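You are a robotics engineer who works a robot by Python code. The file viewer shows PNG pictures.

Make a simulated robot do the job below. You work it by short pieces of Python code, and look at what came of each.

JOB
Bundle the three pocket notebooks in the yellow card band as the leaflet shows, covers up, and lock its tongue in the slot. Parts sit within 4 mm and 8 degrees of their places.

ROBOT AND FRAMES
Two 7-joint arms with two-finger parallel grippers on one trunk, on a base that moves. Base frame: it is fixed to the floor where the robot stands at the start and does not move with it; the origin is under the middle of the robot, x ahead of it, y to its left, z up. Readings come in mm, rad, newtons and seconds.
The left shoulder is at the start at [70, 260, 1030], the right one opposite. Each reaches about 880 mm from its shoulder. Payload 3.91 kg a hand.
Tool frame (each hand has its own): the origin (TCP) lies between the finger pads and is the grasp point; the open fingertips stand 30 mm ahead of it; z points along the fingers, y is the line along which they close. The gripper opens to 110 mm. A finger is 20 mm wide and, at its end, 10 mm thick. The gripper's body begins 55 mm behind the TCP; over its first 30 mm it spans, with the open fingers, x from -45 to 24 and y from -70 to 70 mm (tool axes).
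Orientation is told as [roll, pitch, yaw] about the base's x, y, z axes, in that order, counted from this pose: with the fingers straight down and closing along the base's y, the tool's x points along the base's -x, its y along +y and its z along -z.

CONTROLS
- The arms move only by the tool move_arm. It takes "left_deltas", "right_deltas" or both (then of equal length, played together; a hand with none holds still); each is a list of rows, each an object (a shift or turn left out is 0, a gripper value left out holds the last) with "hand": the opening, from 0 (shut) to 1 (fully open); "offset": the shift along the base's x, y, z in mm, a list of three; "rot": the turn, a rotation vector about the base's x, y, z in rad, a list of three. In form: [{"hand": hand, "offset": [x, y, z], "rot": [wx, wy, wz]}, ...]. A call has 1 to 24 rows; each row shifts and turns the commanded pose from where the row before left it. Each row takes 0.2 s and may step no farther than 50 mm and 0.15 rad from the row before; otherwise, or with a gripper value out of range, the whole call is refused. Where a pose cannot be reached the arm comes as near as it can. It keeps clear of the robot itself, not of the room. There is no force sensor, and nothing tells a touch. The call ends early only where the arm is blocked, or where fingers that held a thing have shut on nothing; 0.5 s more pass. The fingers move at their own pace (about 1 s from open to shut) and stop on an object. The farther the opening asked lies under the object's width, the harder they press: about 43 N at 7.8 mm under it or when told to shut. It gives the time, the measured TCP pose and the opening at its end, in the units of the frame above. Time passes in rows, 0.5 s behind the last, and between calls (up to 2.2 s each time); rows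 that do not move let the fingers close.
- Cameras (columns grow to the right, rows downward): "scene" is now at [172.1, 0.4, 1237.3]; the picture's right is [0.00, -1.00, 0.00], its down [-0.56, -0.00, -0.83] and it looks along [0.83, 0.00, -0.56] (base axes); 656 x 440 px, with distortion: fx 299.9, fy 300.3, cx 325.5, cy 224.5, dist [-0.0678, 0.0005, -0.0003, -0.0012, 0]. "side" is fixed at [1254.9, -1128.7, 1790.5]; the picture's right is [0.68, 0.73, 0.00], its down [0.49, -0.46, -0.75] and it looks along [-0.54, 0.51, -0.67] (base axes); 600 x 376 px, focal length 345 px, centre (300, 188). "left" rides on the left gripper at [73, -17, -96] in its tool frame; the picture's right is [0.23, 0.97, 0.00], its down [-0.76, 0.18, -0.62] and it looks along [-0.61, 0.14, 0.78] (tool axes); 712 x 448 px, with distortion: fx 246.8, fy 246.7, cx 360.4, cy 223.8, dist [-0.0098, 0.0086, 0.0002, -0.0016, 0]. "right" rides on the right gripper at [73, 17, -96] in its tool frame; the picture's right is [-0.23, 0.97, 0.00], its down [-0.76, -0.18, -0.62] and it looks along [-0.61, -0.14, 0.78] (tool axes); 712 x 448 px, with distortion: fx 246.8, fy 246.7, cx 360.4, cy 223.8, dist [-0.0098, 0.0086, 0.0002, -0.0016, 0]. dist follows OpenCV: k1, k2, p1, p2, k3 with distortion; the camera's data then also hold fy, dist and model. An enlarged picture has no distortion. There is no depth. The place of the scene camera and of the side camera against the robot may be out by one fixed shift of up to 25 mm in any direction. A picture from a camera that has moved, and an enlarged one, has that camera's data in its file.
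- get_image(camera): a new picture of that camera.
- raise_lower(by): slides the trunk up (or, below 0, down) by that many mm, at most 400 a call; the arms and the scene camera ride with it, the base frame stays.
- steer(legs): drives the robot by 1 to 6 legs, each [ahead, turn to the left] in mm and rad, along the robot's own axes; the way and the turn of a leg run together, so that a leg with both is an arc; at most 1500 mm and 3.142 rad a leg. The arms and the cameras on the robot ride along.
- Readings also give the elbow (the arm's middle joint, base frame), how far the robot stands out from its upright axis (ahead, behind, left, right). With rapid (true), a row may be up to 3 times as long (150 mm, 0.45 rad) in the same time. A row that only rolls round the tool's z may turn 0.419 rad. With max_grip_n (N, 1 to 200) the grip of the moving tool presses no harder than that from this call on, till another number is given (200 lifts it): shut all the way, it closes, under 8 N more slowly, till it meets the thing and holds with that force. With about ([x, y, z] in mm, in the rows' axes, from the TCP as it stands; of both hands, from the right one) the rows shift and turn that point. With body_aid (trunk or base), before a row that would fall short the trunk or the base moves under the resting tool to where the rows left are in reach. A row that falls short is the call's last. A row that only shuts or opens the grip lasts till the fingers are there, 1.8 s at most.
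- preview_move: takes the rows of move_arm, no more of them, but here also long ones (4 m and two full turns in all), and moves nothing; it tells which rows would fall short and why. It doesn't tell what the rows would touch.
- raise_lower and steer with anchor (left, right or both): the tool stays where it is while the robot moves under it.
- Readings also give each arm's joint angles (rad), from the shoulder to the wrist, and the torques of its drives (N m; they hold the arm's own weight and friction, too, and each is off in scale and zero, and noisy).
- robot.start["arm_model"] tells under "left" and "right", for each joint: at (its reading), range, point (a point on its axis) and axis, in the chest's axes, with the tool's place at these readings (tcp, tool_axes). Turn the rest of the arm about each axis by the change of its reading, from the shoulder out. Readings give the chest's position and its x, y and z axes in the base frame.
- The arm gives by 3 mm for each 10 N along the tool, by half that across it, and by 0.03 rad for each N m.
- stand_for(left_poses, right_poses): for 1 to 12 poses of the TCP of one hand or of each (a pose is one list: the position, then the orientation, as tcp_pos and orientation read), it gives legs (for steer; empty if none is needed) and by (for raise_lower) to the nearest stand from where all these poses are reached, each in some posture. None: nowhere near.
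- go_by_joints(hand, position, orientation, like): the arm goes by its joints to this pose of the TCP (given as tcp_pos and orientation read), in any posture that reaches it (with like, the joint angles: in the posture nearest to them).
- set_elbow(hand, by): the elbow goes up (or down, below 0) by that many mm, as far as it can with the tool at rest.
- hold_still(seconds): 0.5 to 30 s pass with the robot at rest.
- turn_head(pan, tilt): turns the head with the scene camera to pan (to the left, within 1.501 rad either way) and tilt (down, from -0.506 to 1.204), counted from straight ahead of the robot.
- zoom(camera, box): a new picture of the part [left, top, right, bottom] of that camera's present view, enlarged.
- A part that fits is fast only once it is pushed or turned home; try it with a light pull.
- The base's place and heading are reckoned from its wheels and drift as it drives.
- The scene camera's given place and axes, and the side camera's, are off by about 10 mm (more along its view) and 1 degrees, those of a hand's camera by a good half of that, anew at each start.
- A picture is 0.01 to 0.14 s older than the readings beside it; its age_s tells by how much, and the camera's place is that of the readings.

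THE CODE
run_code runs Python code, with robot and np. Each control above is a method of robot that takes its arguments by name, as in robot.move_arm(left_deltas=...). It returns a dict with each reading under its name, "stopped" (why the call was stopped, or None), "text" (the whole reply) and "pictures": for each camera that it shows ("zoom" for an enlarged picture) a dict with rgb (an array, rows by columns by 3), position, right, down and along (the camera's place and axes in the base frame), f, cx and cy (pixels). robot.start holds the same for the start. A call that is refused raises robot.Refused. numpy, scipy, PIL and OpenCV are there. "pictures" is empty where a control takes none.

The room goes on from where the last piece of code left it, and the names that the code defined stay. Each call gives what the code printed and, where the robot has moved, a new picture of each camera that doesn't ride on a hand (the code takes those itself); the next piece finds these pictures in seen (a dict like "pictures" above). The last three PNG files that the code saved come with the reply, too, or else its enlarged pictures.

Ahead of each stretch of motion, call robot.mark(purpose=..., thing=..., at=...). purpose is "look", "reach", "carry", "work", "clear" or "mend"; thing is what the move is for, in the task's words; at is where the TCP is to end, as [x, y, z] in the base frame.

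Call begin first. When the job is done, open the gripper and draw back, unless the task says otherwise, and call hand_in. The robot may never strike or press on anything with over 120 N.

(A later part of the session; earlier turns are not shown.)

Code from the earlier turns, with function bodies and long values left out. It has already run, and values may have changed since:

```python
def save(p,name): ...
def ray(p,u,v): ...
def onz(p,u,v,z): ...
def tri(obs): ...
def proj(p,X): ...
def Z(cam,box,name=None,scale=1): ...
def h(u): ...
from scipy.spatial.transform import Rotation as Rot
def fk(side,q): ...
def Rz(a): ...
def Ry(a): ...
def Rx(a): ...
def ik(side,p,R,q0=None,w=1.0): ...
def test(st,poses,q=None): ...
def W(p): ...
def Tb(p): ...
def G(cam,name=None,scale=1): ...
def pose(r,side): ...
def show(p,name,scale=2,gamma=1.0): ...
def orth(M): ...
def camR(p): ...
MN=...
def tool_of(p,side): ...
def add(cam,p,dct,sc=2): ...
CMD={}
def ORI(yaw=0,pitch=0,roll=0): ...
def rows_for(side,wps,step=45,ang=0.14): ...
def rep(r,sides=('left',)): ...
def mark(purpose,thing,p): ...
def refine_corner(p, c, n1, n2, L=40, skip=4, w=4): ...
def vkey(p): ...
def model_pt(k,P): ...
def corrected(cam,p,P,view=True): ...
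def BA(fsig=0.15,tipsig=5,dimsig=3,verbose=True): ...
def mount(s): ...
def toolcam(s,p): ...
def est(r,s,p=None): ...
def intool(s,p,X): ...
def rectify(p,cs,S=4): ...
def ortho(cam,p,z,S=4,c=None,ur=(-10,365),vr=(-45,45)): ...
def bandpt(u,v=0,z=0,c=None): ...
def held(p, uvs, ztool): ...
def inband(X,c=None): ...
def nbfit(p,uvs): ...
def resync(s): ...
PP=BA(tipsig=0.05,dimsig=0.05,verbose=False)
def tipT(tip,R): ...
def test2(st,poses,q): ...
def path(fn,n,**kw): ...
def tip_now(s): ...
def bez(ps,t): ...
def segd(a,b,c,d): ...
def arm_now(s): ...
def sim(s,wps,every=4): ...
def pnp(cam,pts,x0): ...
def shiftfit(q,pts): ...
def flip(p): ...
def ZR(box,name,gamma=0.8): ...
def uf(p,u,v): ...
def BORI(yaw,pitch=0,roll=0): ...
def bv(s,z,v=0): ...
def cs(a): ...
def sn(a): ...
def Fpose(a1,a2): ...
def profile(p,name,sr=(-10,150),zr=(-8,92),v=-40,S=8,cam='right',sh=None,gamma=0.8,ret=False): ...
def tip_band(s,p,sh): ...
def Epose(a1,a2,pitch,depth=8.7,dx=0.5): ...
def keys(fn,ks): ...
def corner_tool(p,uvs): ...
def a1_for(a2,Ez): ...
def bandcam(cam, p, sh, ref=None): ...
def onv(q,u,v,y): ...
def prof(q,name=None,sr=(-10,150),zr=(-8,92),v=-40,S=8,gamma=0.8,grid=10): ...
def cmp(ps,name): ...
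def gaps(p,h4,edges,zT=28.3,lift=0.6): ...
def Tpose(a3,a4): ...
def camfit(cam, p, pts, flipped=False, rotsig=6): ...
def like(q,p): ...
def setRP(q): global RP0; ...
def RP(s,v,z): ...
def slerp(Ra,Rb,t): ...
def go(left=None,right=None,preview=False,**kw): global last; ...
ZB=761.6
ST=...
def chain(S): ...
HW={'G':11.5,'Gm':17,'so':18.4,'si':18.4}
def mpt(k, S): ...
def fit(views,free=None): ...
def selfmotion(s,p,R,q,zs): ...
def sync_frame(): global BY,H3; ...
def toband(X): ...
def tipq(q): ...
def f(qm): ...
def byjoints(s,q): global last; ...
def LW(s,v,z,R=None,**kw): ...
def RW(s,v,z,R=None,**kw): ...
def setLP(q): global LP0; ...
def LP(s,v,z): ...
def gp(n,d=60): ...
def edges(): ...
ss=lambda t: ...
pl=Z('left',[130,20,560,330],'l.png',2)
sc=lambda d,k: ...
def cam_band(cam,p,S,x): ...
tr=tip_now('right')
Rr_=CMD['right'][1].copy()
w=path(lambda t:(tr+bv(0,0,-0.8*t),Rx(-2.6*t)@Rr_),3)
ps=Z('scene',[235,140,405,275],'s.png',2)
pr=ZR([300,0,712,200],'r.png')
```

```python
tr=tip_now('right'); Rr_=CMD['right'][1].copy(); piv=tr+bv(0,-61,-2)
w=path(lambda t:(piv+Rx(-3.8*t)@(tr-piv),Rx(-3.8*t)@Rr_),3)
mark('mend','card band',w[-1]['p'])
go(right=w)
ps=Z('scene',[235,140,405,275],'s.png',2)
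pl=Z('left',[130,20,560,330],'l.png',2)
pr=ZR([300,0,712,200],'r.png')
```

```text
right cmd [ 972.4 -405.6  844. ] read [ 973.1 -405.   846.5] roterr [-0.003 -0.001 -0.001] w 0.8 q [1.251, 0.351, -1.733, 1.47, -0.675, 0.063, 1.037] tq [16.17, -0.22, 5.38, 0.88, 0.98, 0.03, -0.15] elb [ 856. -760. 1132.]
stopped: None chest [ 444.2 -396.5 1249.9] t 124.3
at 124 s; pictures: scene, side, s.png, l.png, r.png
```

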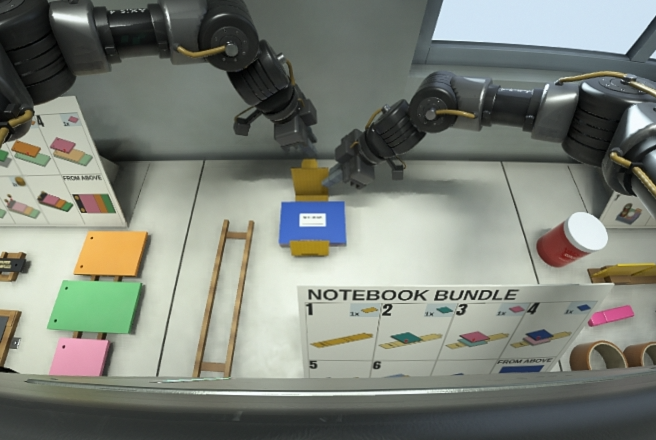

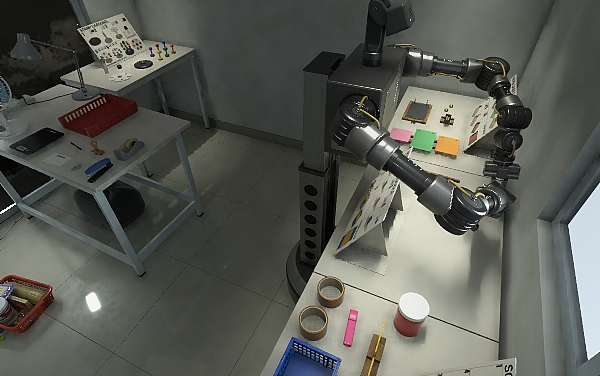

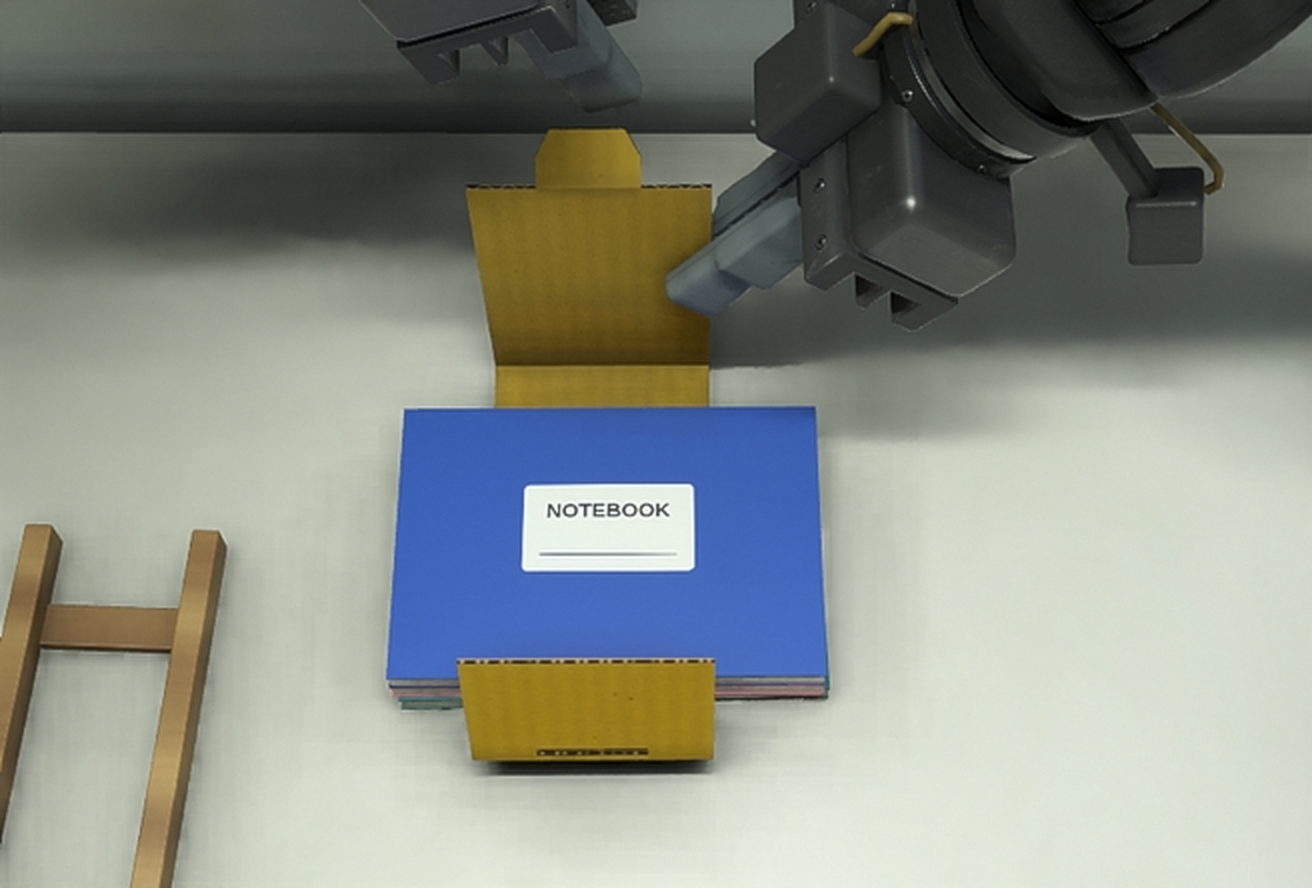

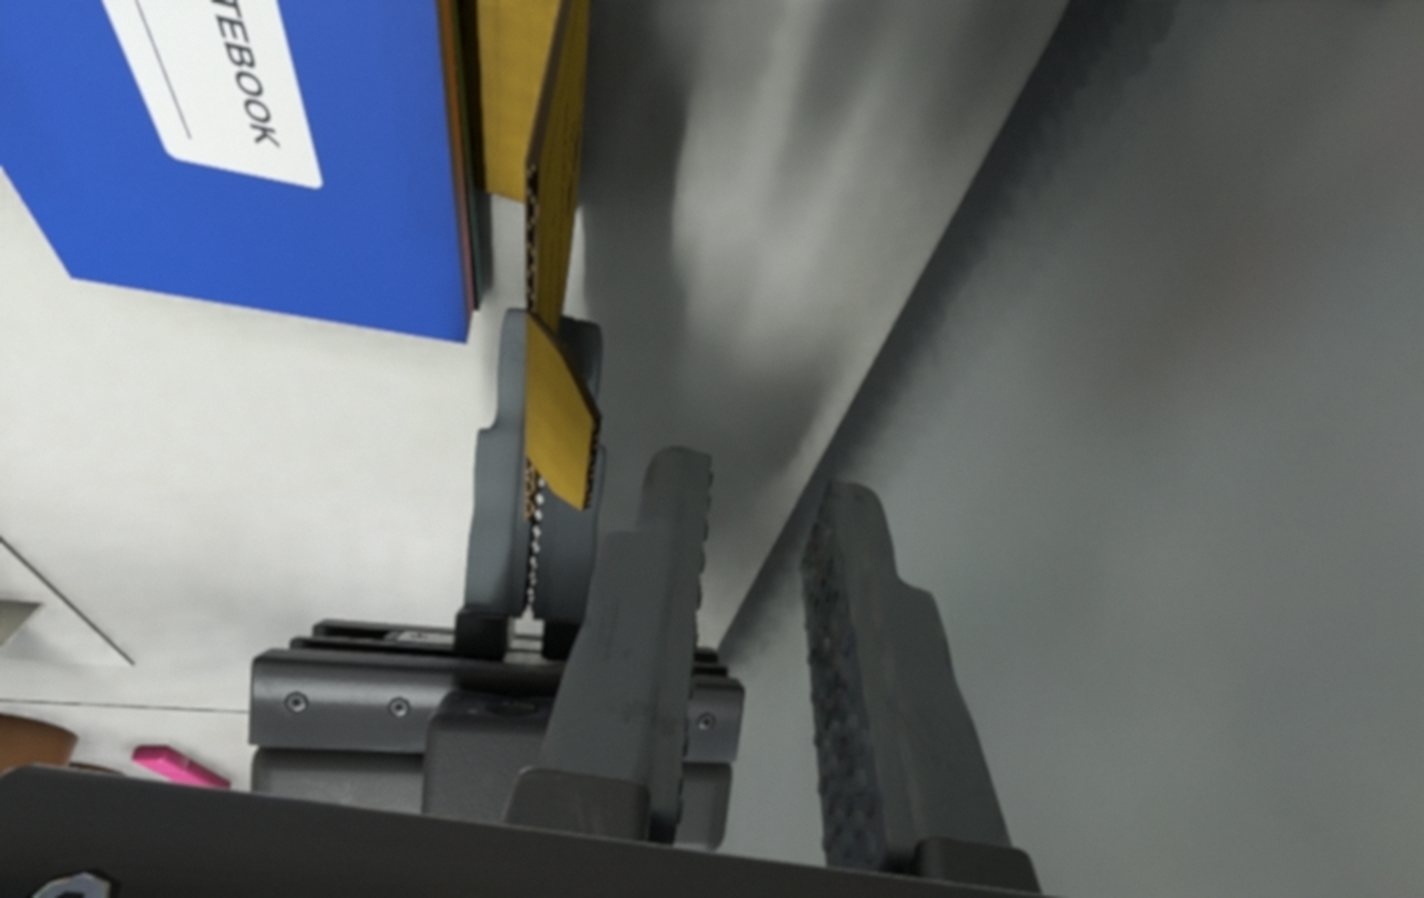

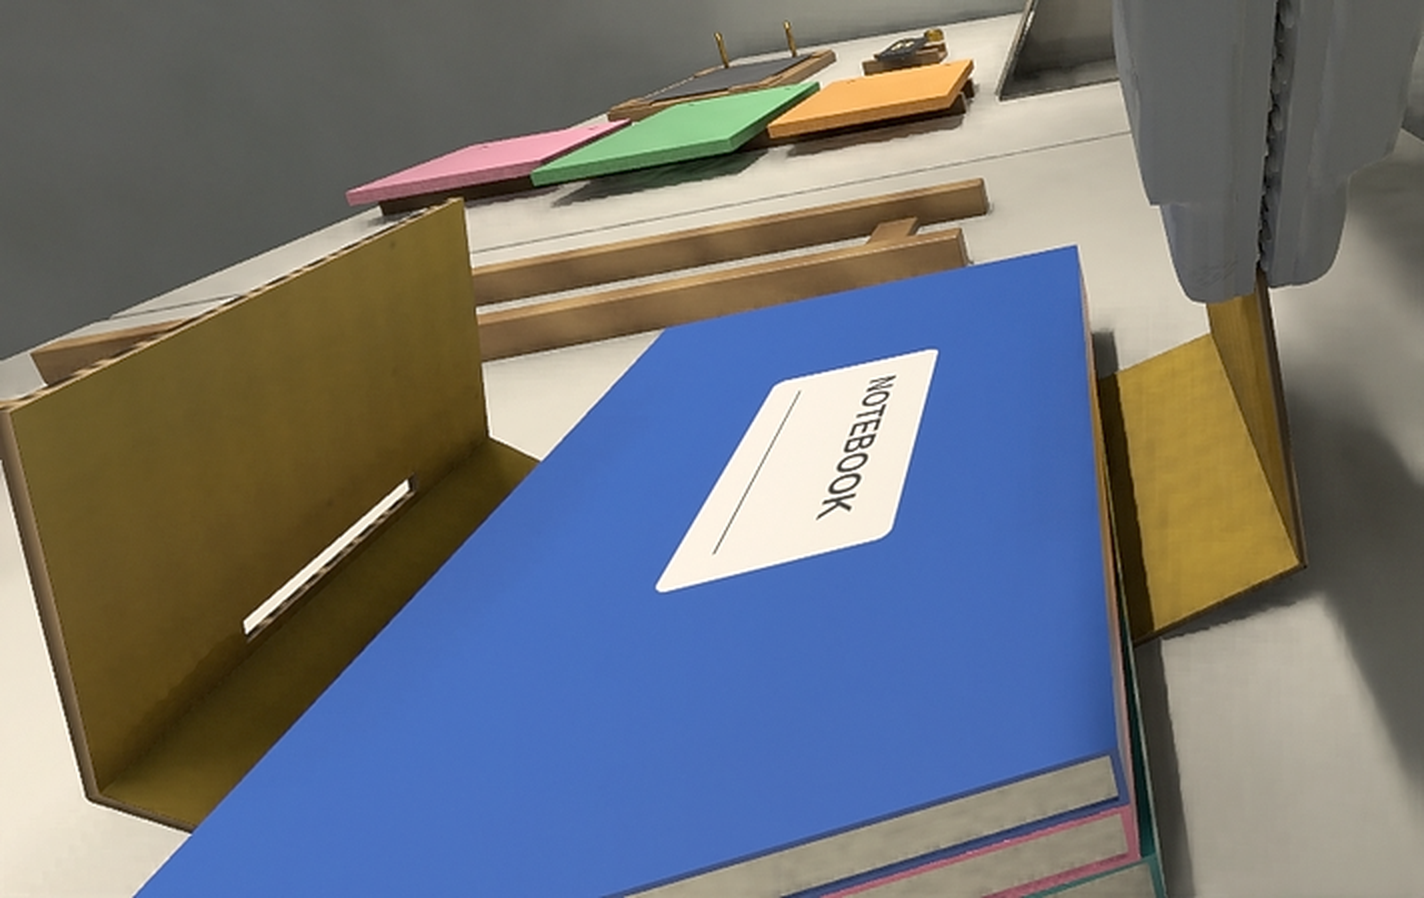

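```python
ST['roll']=0;ST['dz']=0;ST['pit']=0
qs=fit([('left',pl,False,{'h5:L:m':(532,165),'h5:R:m':(529,519),'G:L:m':(597,420),'G:R:m':(585,510),'b:FR:1':(466,343),'b:NR:1':(71,277),'h4:R:o':(577,208),'h3:R:i':(486,192)}),
 ('scene',ps,False,{'h5:L:m':(467,186),'h5:R:m':(712,186),'G:L:m':(550,129),'G:R:m':(625,128),'h4:L:i':(496,365),'h4:R:i':(709,365),'b:FL:1':(404,409),'b:FR:1':(816,407),'b:NL:1':(386,679),'b:NR:1':(827,676),'F:L:m':(457,661),'F:R:m':(716,660),'h1:L:o':(472,760),'h1:R:o':(714,759),'t:NL:0':(401,709),'t:NR:0':(828,697),'p:NL:0':(391,698)}),
 ('right',pr,True,{'b:FR:1':(1116,747),'b:FL:1':(1077,245),'b:NL:1':(666,328),'b:FR:0':(1129,804),'p:FR:1':(1130,806),'p:FR:0':(1141,859),'t:FR:1':(1158,855),'h4:R:i':(1300,564),'h4:L:i':(1211,333),'h1:R:i':(100,793),'h1:L:i':(488,436),'F:L:i':(462,201),'F:R:i':(12,411),'si:R:i':(243,620),'so:R:i':(248,642),'si:L:i':(415,473),'so:L:i':(417,489)})])
print({k:v[0].round(1) for k,v in chain(ST).items()}); edges()
```

```text
x=947.6(0.9) y=-353.6(0.9) yaw=-0.5(0.2) a1=56.7(0.8) a2=45.2(0.9) a3=12.4(0.8) a4=78.6(0.7) a5=-36.0(0.8) ts=0.5(0.3) tv=-5.1(0.3) ty=1.3(0.2) ps=-0.0(0.4) pv=-4.1(0.3) py=0.2(0.2) bs=0.0(0.3) bv=-3.9(0.2) by=0.1(0.1) roll=0.4(0.2) dz=-1.7(1.0) pit=0.3(0.3)
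left [0.3 0.2 1.  0.2 1.6 1.6] tip [266.2  -6.1 130.7] rms 2.1 [('h4:R:o', array([0.6, 5.8])), ('h3:R:i', array([-5. , -2.6]))]
scene [ 1.1  0.9 -1.2 -1.7 -0.7 -0.4] tip  rms 0.4 []
right [-0.4 -0.3 -0.9  0.9 -1.1 -1.3] tip [224.1 -33.   60.4] rms 0.5 []
{'h2': array([82.4, -0.9]), 'h3': array([196.7,  -0.9]), 'h1': array([63.3, 18.4]), 'F': array([74.7, 72.5]), 'so': array([63.9, 21.4]), 'si': array([64.7, 25.3]), 'h4': array([225.4,   5.4]), 'h5': array([223.5, 114.6]), 'G': array([234.9, 131. ]), 'Gm': array([229.2, 122.8])}
t far edge at v=-40,+40: [np.float64(196.3), np.float64(194.5)] near edge at v=-17,17 [np.float64(90.8), np.float64(90.0)] v -5.1
p far edge at v=-40,+40: [np.float64(195.1), np.float64(194.8)] near edge at v=-17,17 [np.float64(90.0), np.float64(89.9)] v -4.1
b far edge at v=-40,+40: [np.float64(195.1), np.float64(194.9)] near edge at v=-17,17 [np.float64(90.0), np.float64(90.0)] v -3.9
at 124 s; pictures: none, as the robot has not moved
```

```python
sync_frame(); setLP(qs[0]); setRP(qs[2])
ks=[(260,127,-7),(254,126.5,-6),(249,127,-4),(244,128,-2),(238,127,-1),(231,124,0),(225.5,119,0),(223.7,112,0),(223.7,105,0),(223.7,99,0)]
w=[LW(s,-4,z,BORI(270,p,-20),n=1) for s,z,p in ks]
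mark('work','tongue of the card band',w[-1]['p'])
go(left=w)
ps=Z('scene',[265,135,360,215],'s.png',1.5)
pl=Z('left',[230,130,490,330],'l.png',2)
```

```text
left rot err deg [-0.43 -0.15  0.15]
left cmd [ 973.1 -351.1  887.3] read [ 972.9 -352.2  886.7] roterr [0.003 0.002 0.002] w 20.5 q [1.456, 0.311, -1.794, 1.569, -0.981, 0.003, 1.239] tq [20.7, 0.55, 6.96, 0.99, 0.79, -0.32, 0.0] elb [ 883.  -54. 1203.]
stopped: None chest [ 444.2 -396.6 1249.9] t 126.5
at 127 s; pictures: scene, side, s.png, l.png
```

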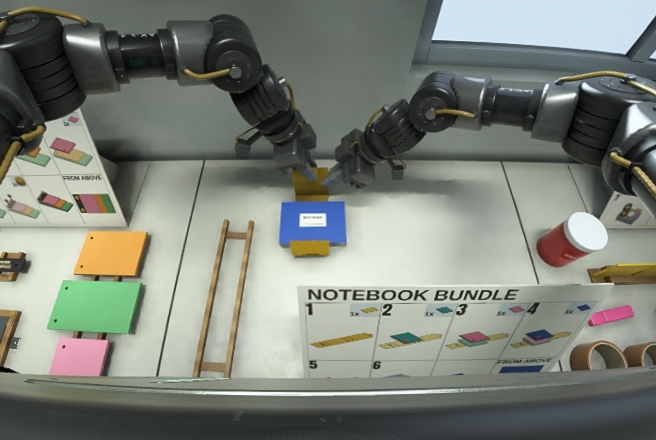

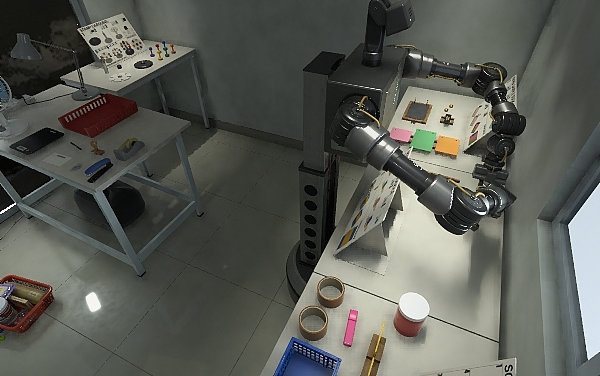

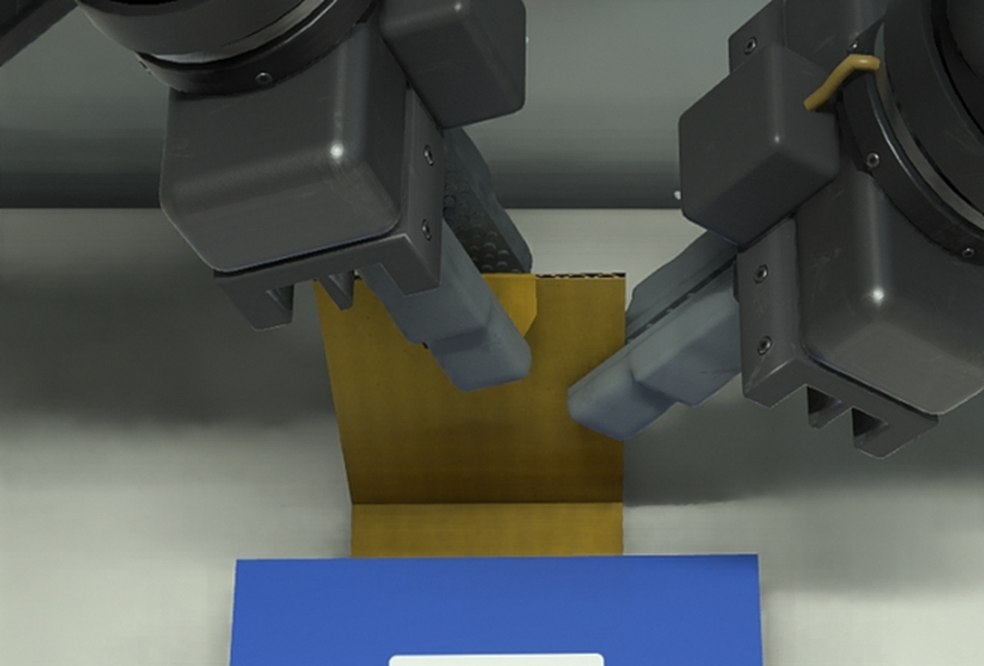

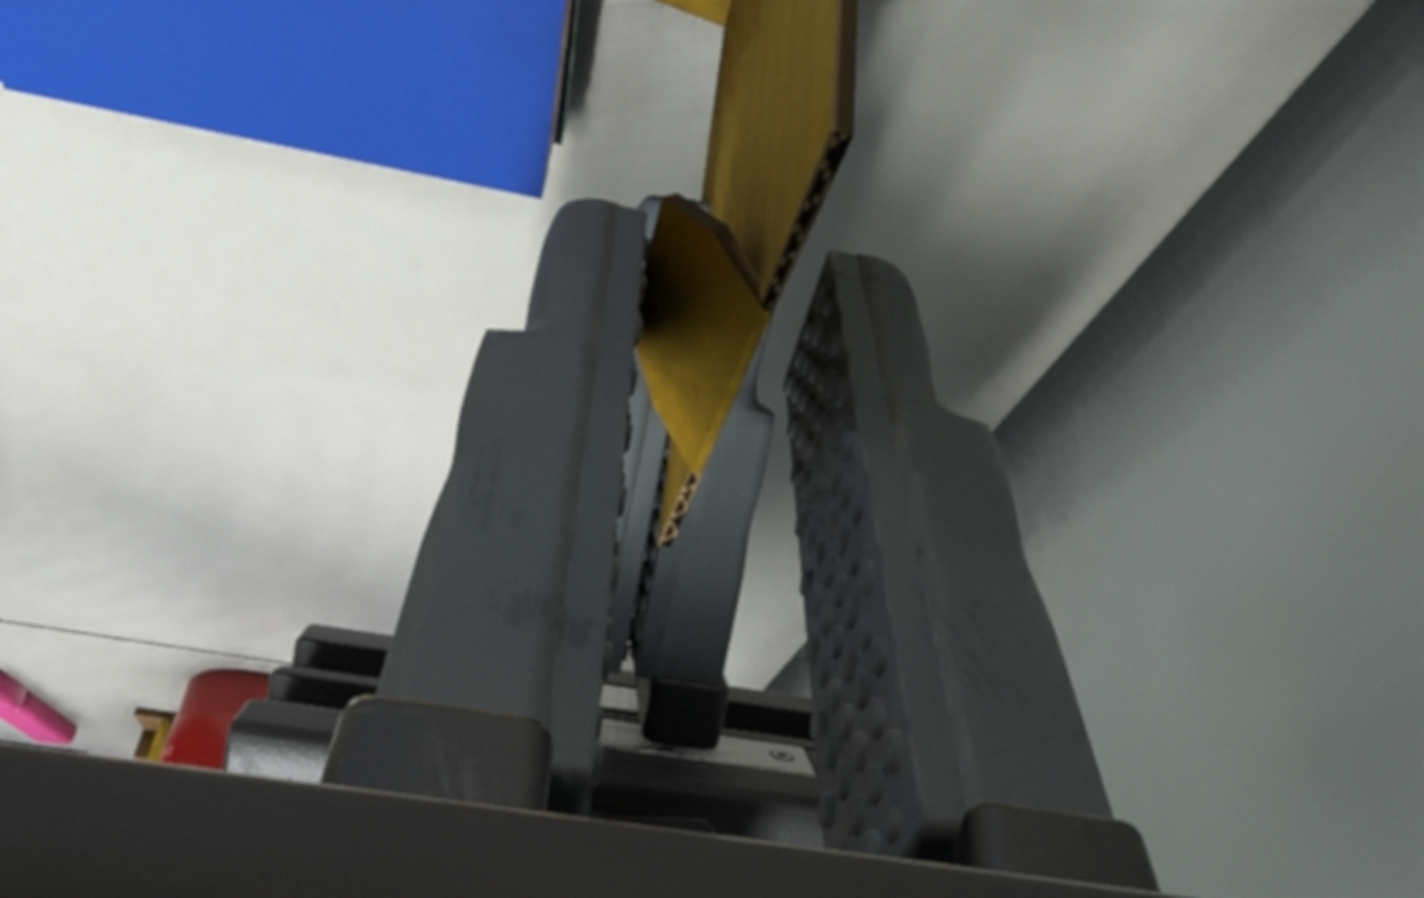

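```python
ST['a5']=150; print(HW)
def mpt(k,S):
    a,b,c=k.split(':')
    if a in ('t','p','b'):
        z=8*('tpb'.index(a)+float(c)); return np.array([142.5+S[a+'s'],S[a+'v'],z])+Rz(S[a+'y'])@np.array([52.5*(1 if b[0]=='F' else -1),74*(1 if b[1]=='L' else -1),0])
    hw=17 if a=='G0' else HW.get(a,39.9)
    p,n=chain(S)['h5' if a=='G0' else a]; p=p+n*{'i':.9,'o':-.9,'m':0}[c]
    return np.array([p[0],hw*(1 if b=='L' else -1),p[1]])
qs=fit([('left',pl,False,{'h5:L:m':(842,134),'h5:R:m':(666,546),'G:L:o':(663,197),'G0:L:m':(767,308),'G0:R:m':(694,474),'Gm:L:o':(716,228),'b:FR:1':(541,197),'b:NR:1':(5,87)}),
 ('scene',ps,False,sc({'h5:R:m':(625,274),'G0:R:m':(536,275),'h4:L:i':(351,504),'h4:R:i':(623,502),'b:FL:1':(236,560),'b:FR:1':(758,555)},4/3))],free=['x','y','yaw','a3','a4','a5'])
print({k:v[0].round(1) for k,v in chain(ST).items()})
```

```text
{'G': 11.5, 'Gm': 17, 'so': 18.4, 'si': 18.4}
x=946.7(1.2) y=-355.0(1.2) yaw=-0.2(0.3) a3=14.9(1.0) a4=75.8(1.0) a5=148.8(0.6)
left [-0.1  0.  -0.6  3.3  3.  -0.1] tip [222.9  -5.6  98.2] rms 0.9 [('G:L:o', array([ 0.2, -2.2]))]
scene [ 0.6 -0.2 -0.9  1.1 -1.6  0.2] tip  rms 0.3 []
{'h2': array([82.4, -0.9]), 'h3': array([196.7,  -0.9]), 'h1': array([63.3, 18.4]), 'F': array([74.7, 72.5]), 'so': array([63.9, 21.4]), 'si': array([64.7, 25.3]), 'h4': array([225.1,   6.6]), 'h5': array([223.9, 115.8]), 'G': array([213.7,  98.6]), 'Gm': array([218.8, 107.2])}
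at 127 s; pictures: none, as the robot has not moved
```

```python
mark('work','tongue of the card band',CMD['left'][0])
go(left=[dict(g=10,n=1)])
pl0=Z('left',[230,130,490,330],'l0.png',2)
mark('clear','tongue of the card band',CMD['left'][0])
go(left=[dict(g=60,n=1)])
ps=Z('scene',[265,135,360,215],'s.png',2)
pl=Z('left',[230,130,490,330],'l.png',2)
```

```text
left cmd [ 973.1 -351.1  887.3] read [ 973.7 -351.3  885.8] roterr [0.003 0.002 0.002] w 10.5 q [1.456, 0.309, -1.796, 1.564, -0.981, 0.007, 1.236] tq [20.59, -0.48, 7.66, 0.74, 0.87, -0.22, -0.02] elb [ 883.  -54. 1203.]
stopped: None chest [ 444.2 -396.6 1249.9] t 127.2
left cmd [ 973.1 -351.1  887.3] read [ 973.8 -350.8  887.8] roterr [ 0.     0.003 -0.003] w 60.2 q [1.457, 0.311, -1.794, 1.566, -0.983, 0.009, 1.236] tq [20.31, 0.07, 7.04, 1.28, 0.72, -0.1, 0.0] elb [ 885.  -55. 1201.]
stopped: None chest [ 444.2 -396.5 1249.9] t 128.2
at 128 s; pictures: scene, side, l0.png, s.png, l.png
```

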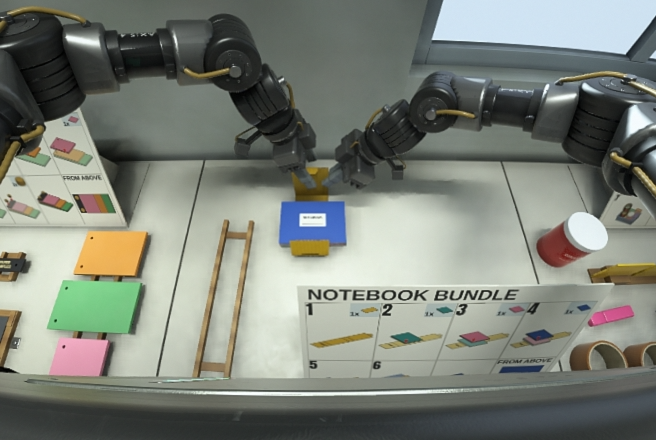

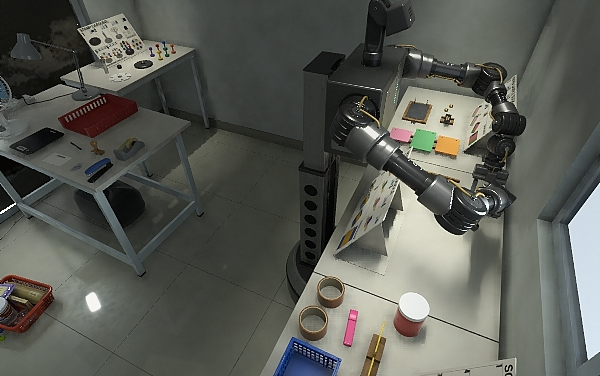

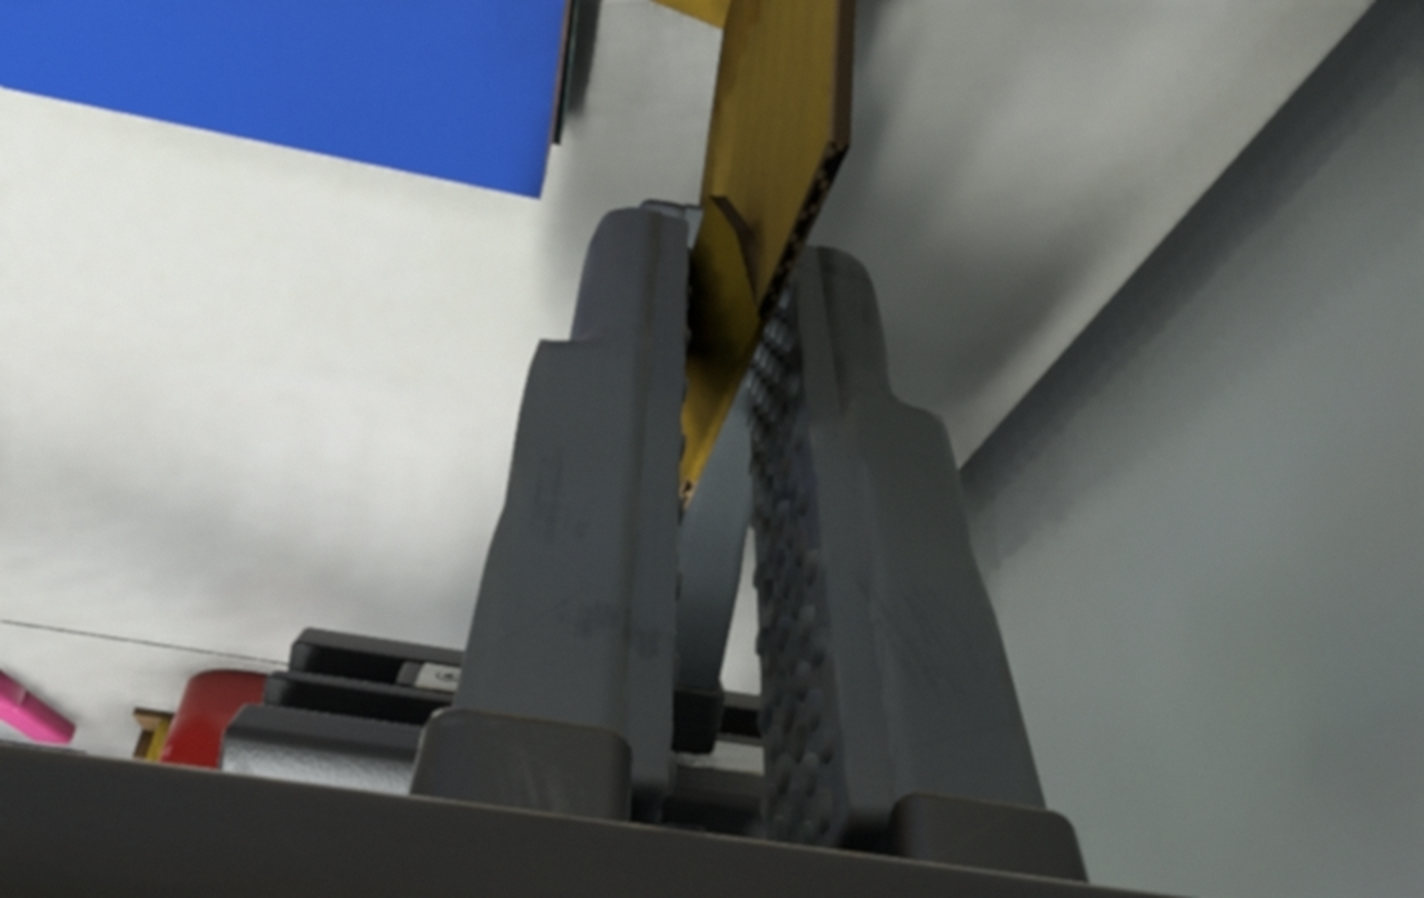

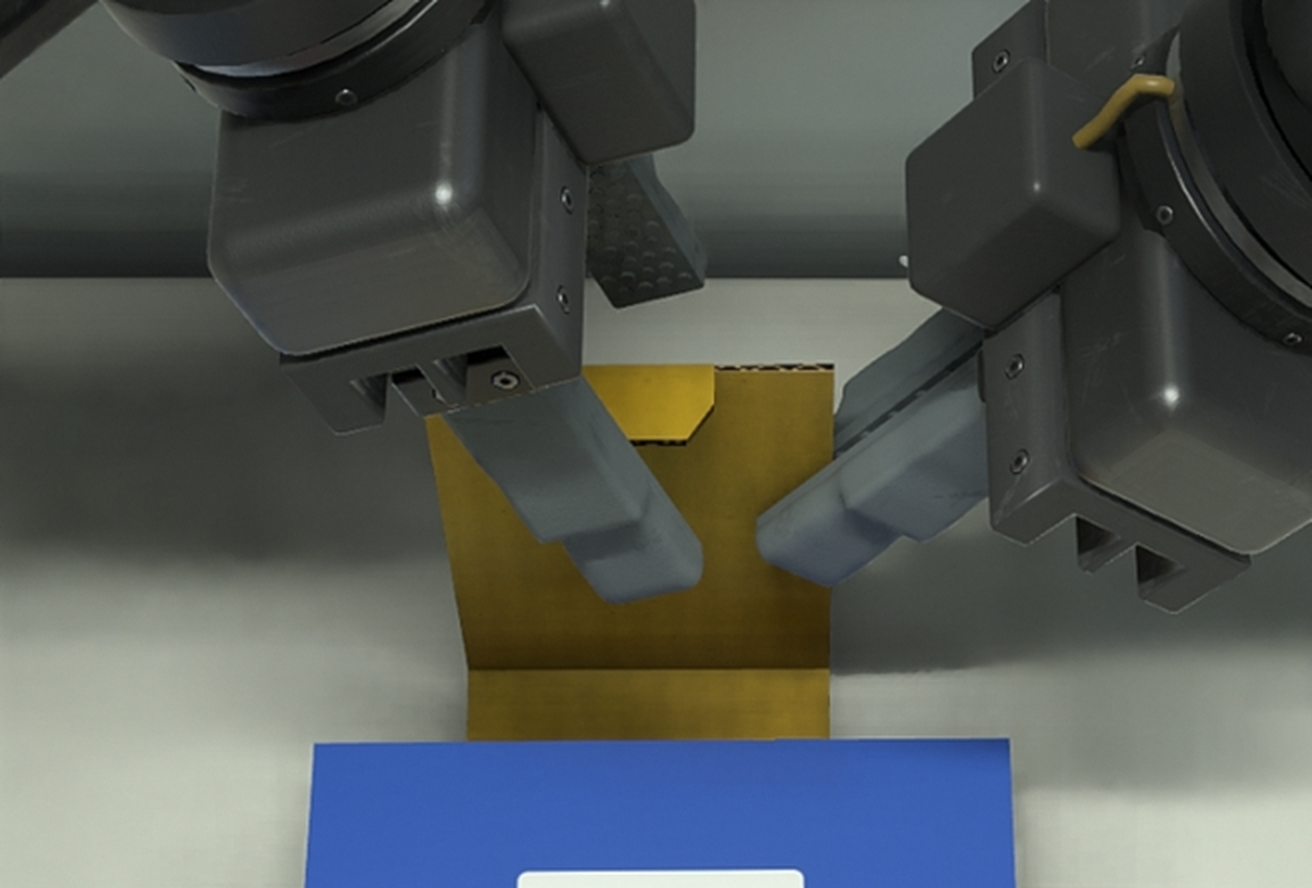

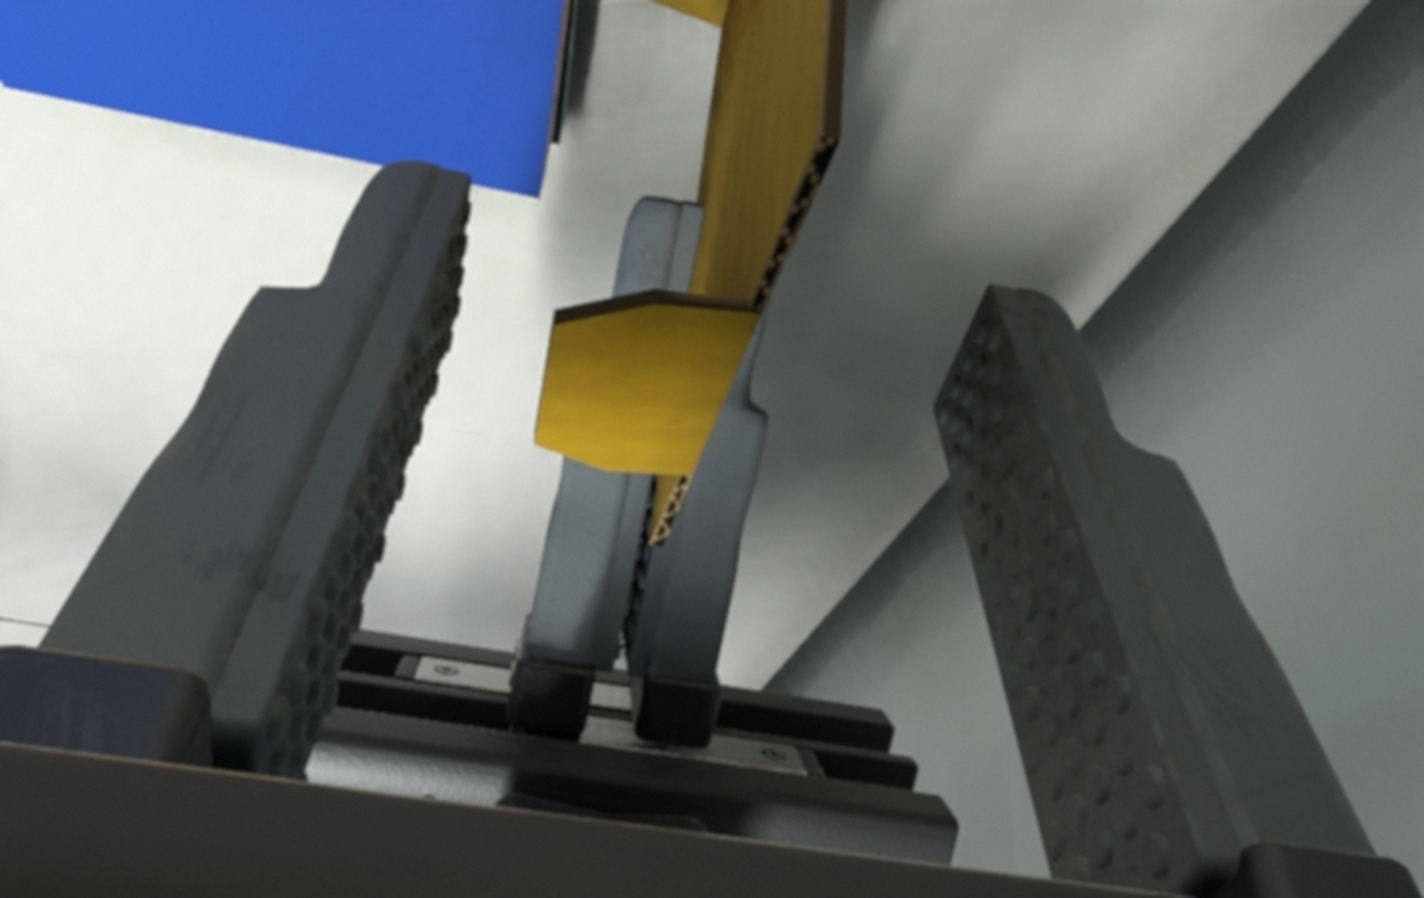

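```python
ST['a5']=85
qs=fit([('left',pl,False,{'h5:L:m':(829,140),'h5:R:m':(657,546),'G:L:o':(553,324),'G:R:o':(535,444),'G0:L:m':(761,306),'G0:R:o':(692,475),'Gm:L:o':(654,304),'Gm:R:o':(607,470),'b:FR:1':(539,197),'b:NR:1':(4,86)}),
 ('scene',ps,False,{'h5:R:m':(834,367),'G0:R:m':(715,368),'G:R:m':(686,442),'h4:L:i':(468,669),'h4:R:i':(830,668),'b:FL:1':(314,744),'b:FR:1':(1010,738)})],free=['x','y','yaw','a3','a4','a5'])
print({k:v[0].round(1) for k,v in chain(ST).items()})
sync_frame(); setLP(qs[0]); print(LP0)
```

```text
x=947.3(1.2) y=-355.3(1.2) yaw=-0.5(0.3) a3=14.8(1.0) a4=76.1(1.0) a5=82.7(0.7)
left [-0.   0.1  0.7  2.4  1.3  1.6] tip [223.1  -4.   99.1] rms 1.5 [('G:L:o', array([-3.7,  1.5])), ('G:R:o', array([-3.6, -1.3])), ('G0:R:o', array([ 2.1, -2. ]))]
scene [ 0.4 -0.7 -0.5 -1.1 -1.9 -2.3] tip  rms 0.5 []
{'h2': array([82.4, -0.9]), 'h3': array([196.7,  -0.9]), 'h1': array([63.3, 18.4]), 'F': array([74.7, 72.5]), 'so': array([63.9, 21.4]), 'si': array([64.7, 25.3]), 'h4': array([225.1,   6.6]), 'h5': array([223.4, 115.8]), 'G': array([203.5, 118.1]), 'Gm': array([213.5, 116.9])}
left rot err deg [-0.24 -0.12  0.05]
[ 750.018 -355.514  759.962]
at 128 s; pictures: none, as the robot has not moved
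```

```python
Rl=CMD['left'][1].copy(); Rv=BORI(270,0,0)
w=[LW(223,16,100,n=1),LW(222,42,100,n=1),LW(218,66,97,slerp(Rl,Rv,.1),n=1),LW(204,80,90,slerp(Rl,Rv,.25),n=1,g=110),LW(182,84,80,slerp(Rl,Rv,.45),n=1),LW(160,82,69,slerp(Rl,Rv,.65),n=1),LW(146,76,58,slerp(Rl,Rv,.85),n=1),LW(142.2,66,47,Rv,n=1),LW(142.1,59,38,Rv,n=1),LW(142.1,58,32,Rv,n=1)]
sim('left',w,2)
mark('mend','stack of notebooks',w[-1]['p'])
go(left=w)
ps=Z('scene',[235,160,405,275],'s.png',2)
pl=Z('left',[180,30,560,330],'l.png',2)
pr=ZR([300,0,712,200],'r.png')
```

```text
1 err 0.0 [ 1.46  0.42 -1.8   1.63 -0.98  0.01  1.19] elb [ 872.  -13. 1205.] w5 [ 972. -214. 1140.] w6 [ 973. -240. 1067.] leaf 334 341 314
3 err 0.0 [ 1.48  0.47 -1.84  1.71 -1.03 -0.04  1.22] elb [ 866.    4. 1209.] w5 [ 958. -199. 1137.] w6 [ 955. -220. 1063.] leaf 338 334 305
5 err 0.0 [ 1.47  0.39 -1.89  1.83 -1.12 -0.16  1.4 ] elb [ 875.  -22. 1202.] w5 [ 923. -237. 1123.] w6 [ 911. -248. 1047.] leaf 331 285 252
7 err 0.0 [ 1.44  0.25 -1.94  1.78 -1.2  -0.21  1.52] elb [ 886.  -74. 1191.] w5 [ 909. -290. 1103.] w6 [ 893. -291. 1027.] leaf 313 247 219
9 err 0.0 [ 1.41  0.23 -1.95  1.74 -1.19 -0.22  1.5 ] elb [ 885.  -84. 1179.] w5 [ 910. -298. 1088.] w6 [ 893. -299. 1012.] leaf 306 242 217
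left cmd [ 892.6 -298.7  822. ] read [ 893.2 -297.   822.4] roterr [0.    0.005 0.004] w 110.2 q [1.419, 0.225, -1.958, 1.737, -1.178, -0.209, 1.501] tq [19.14, 0.31, 6.3, 1.9, 0.07, -0.18, -0.03] elb [ 884.  -83. 1181.]
stopped: None chest [ 442.6 -396.6 1248.5] t 130.7
at 131 s; pictures: scene, side, s.png, l.png, r.png
```

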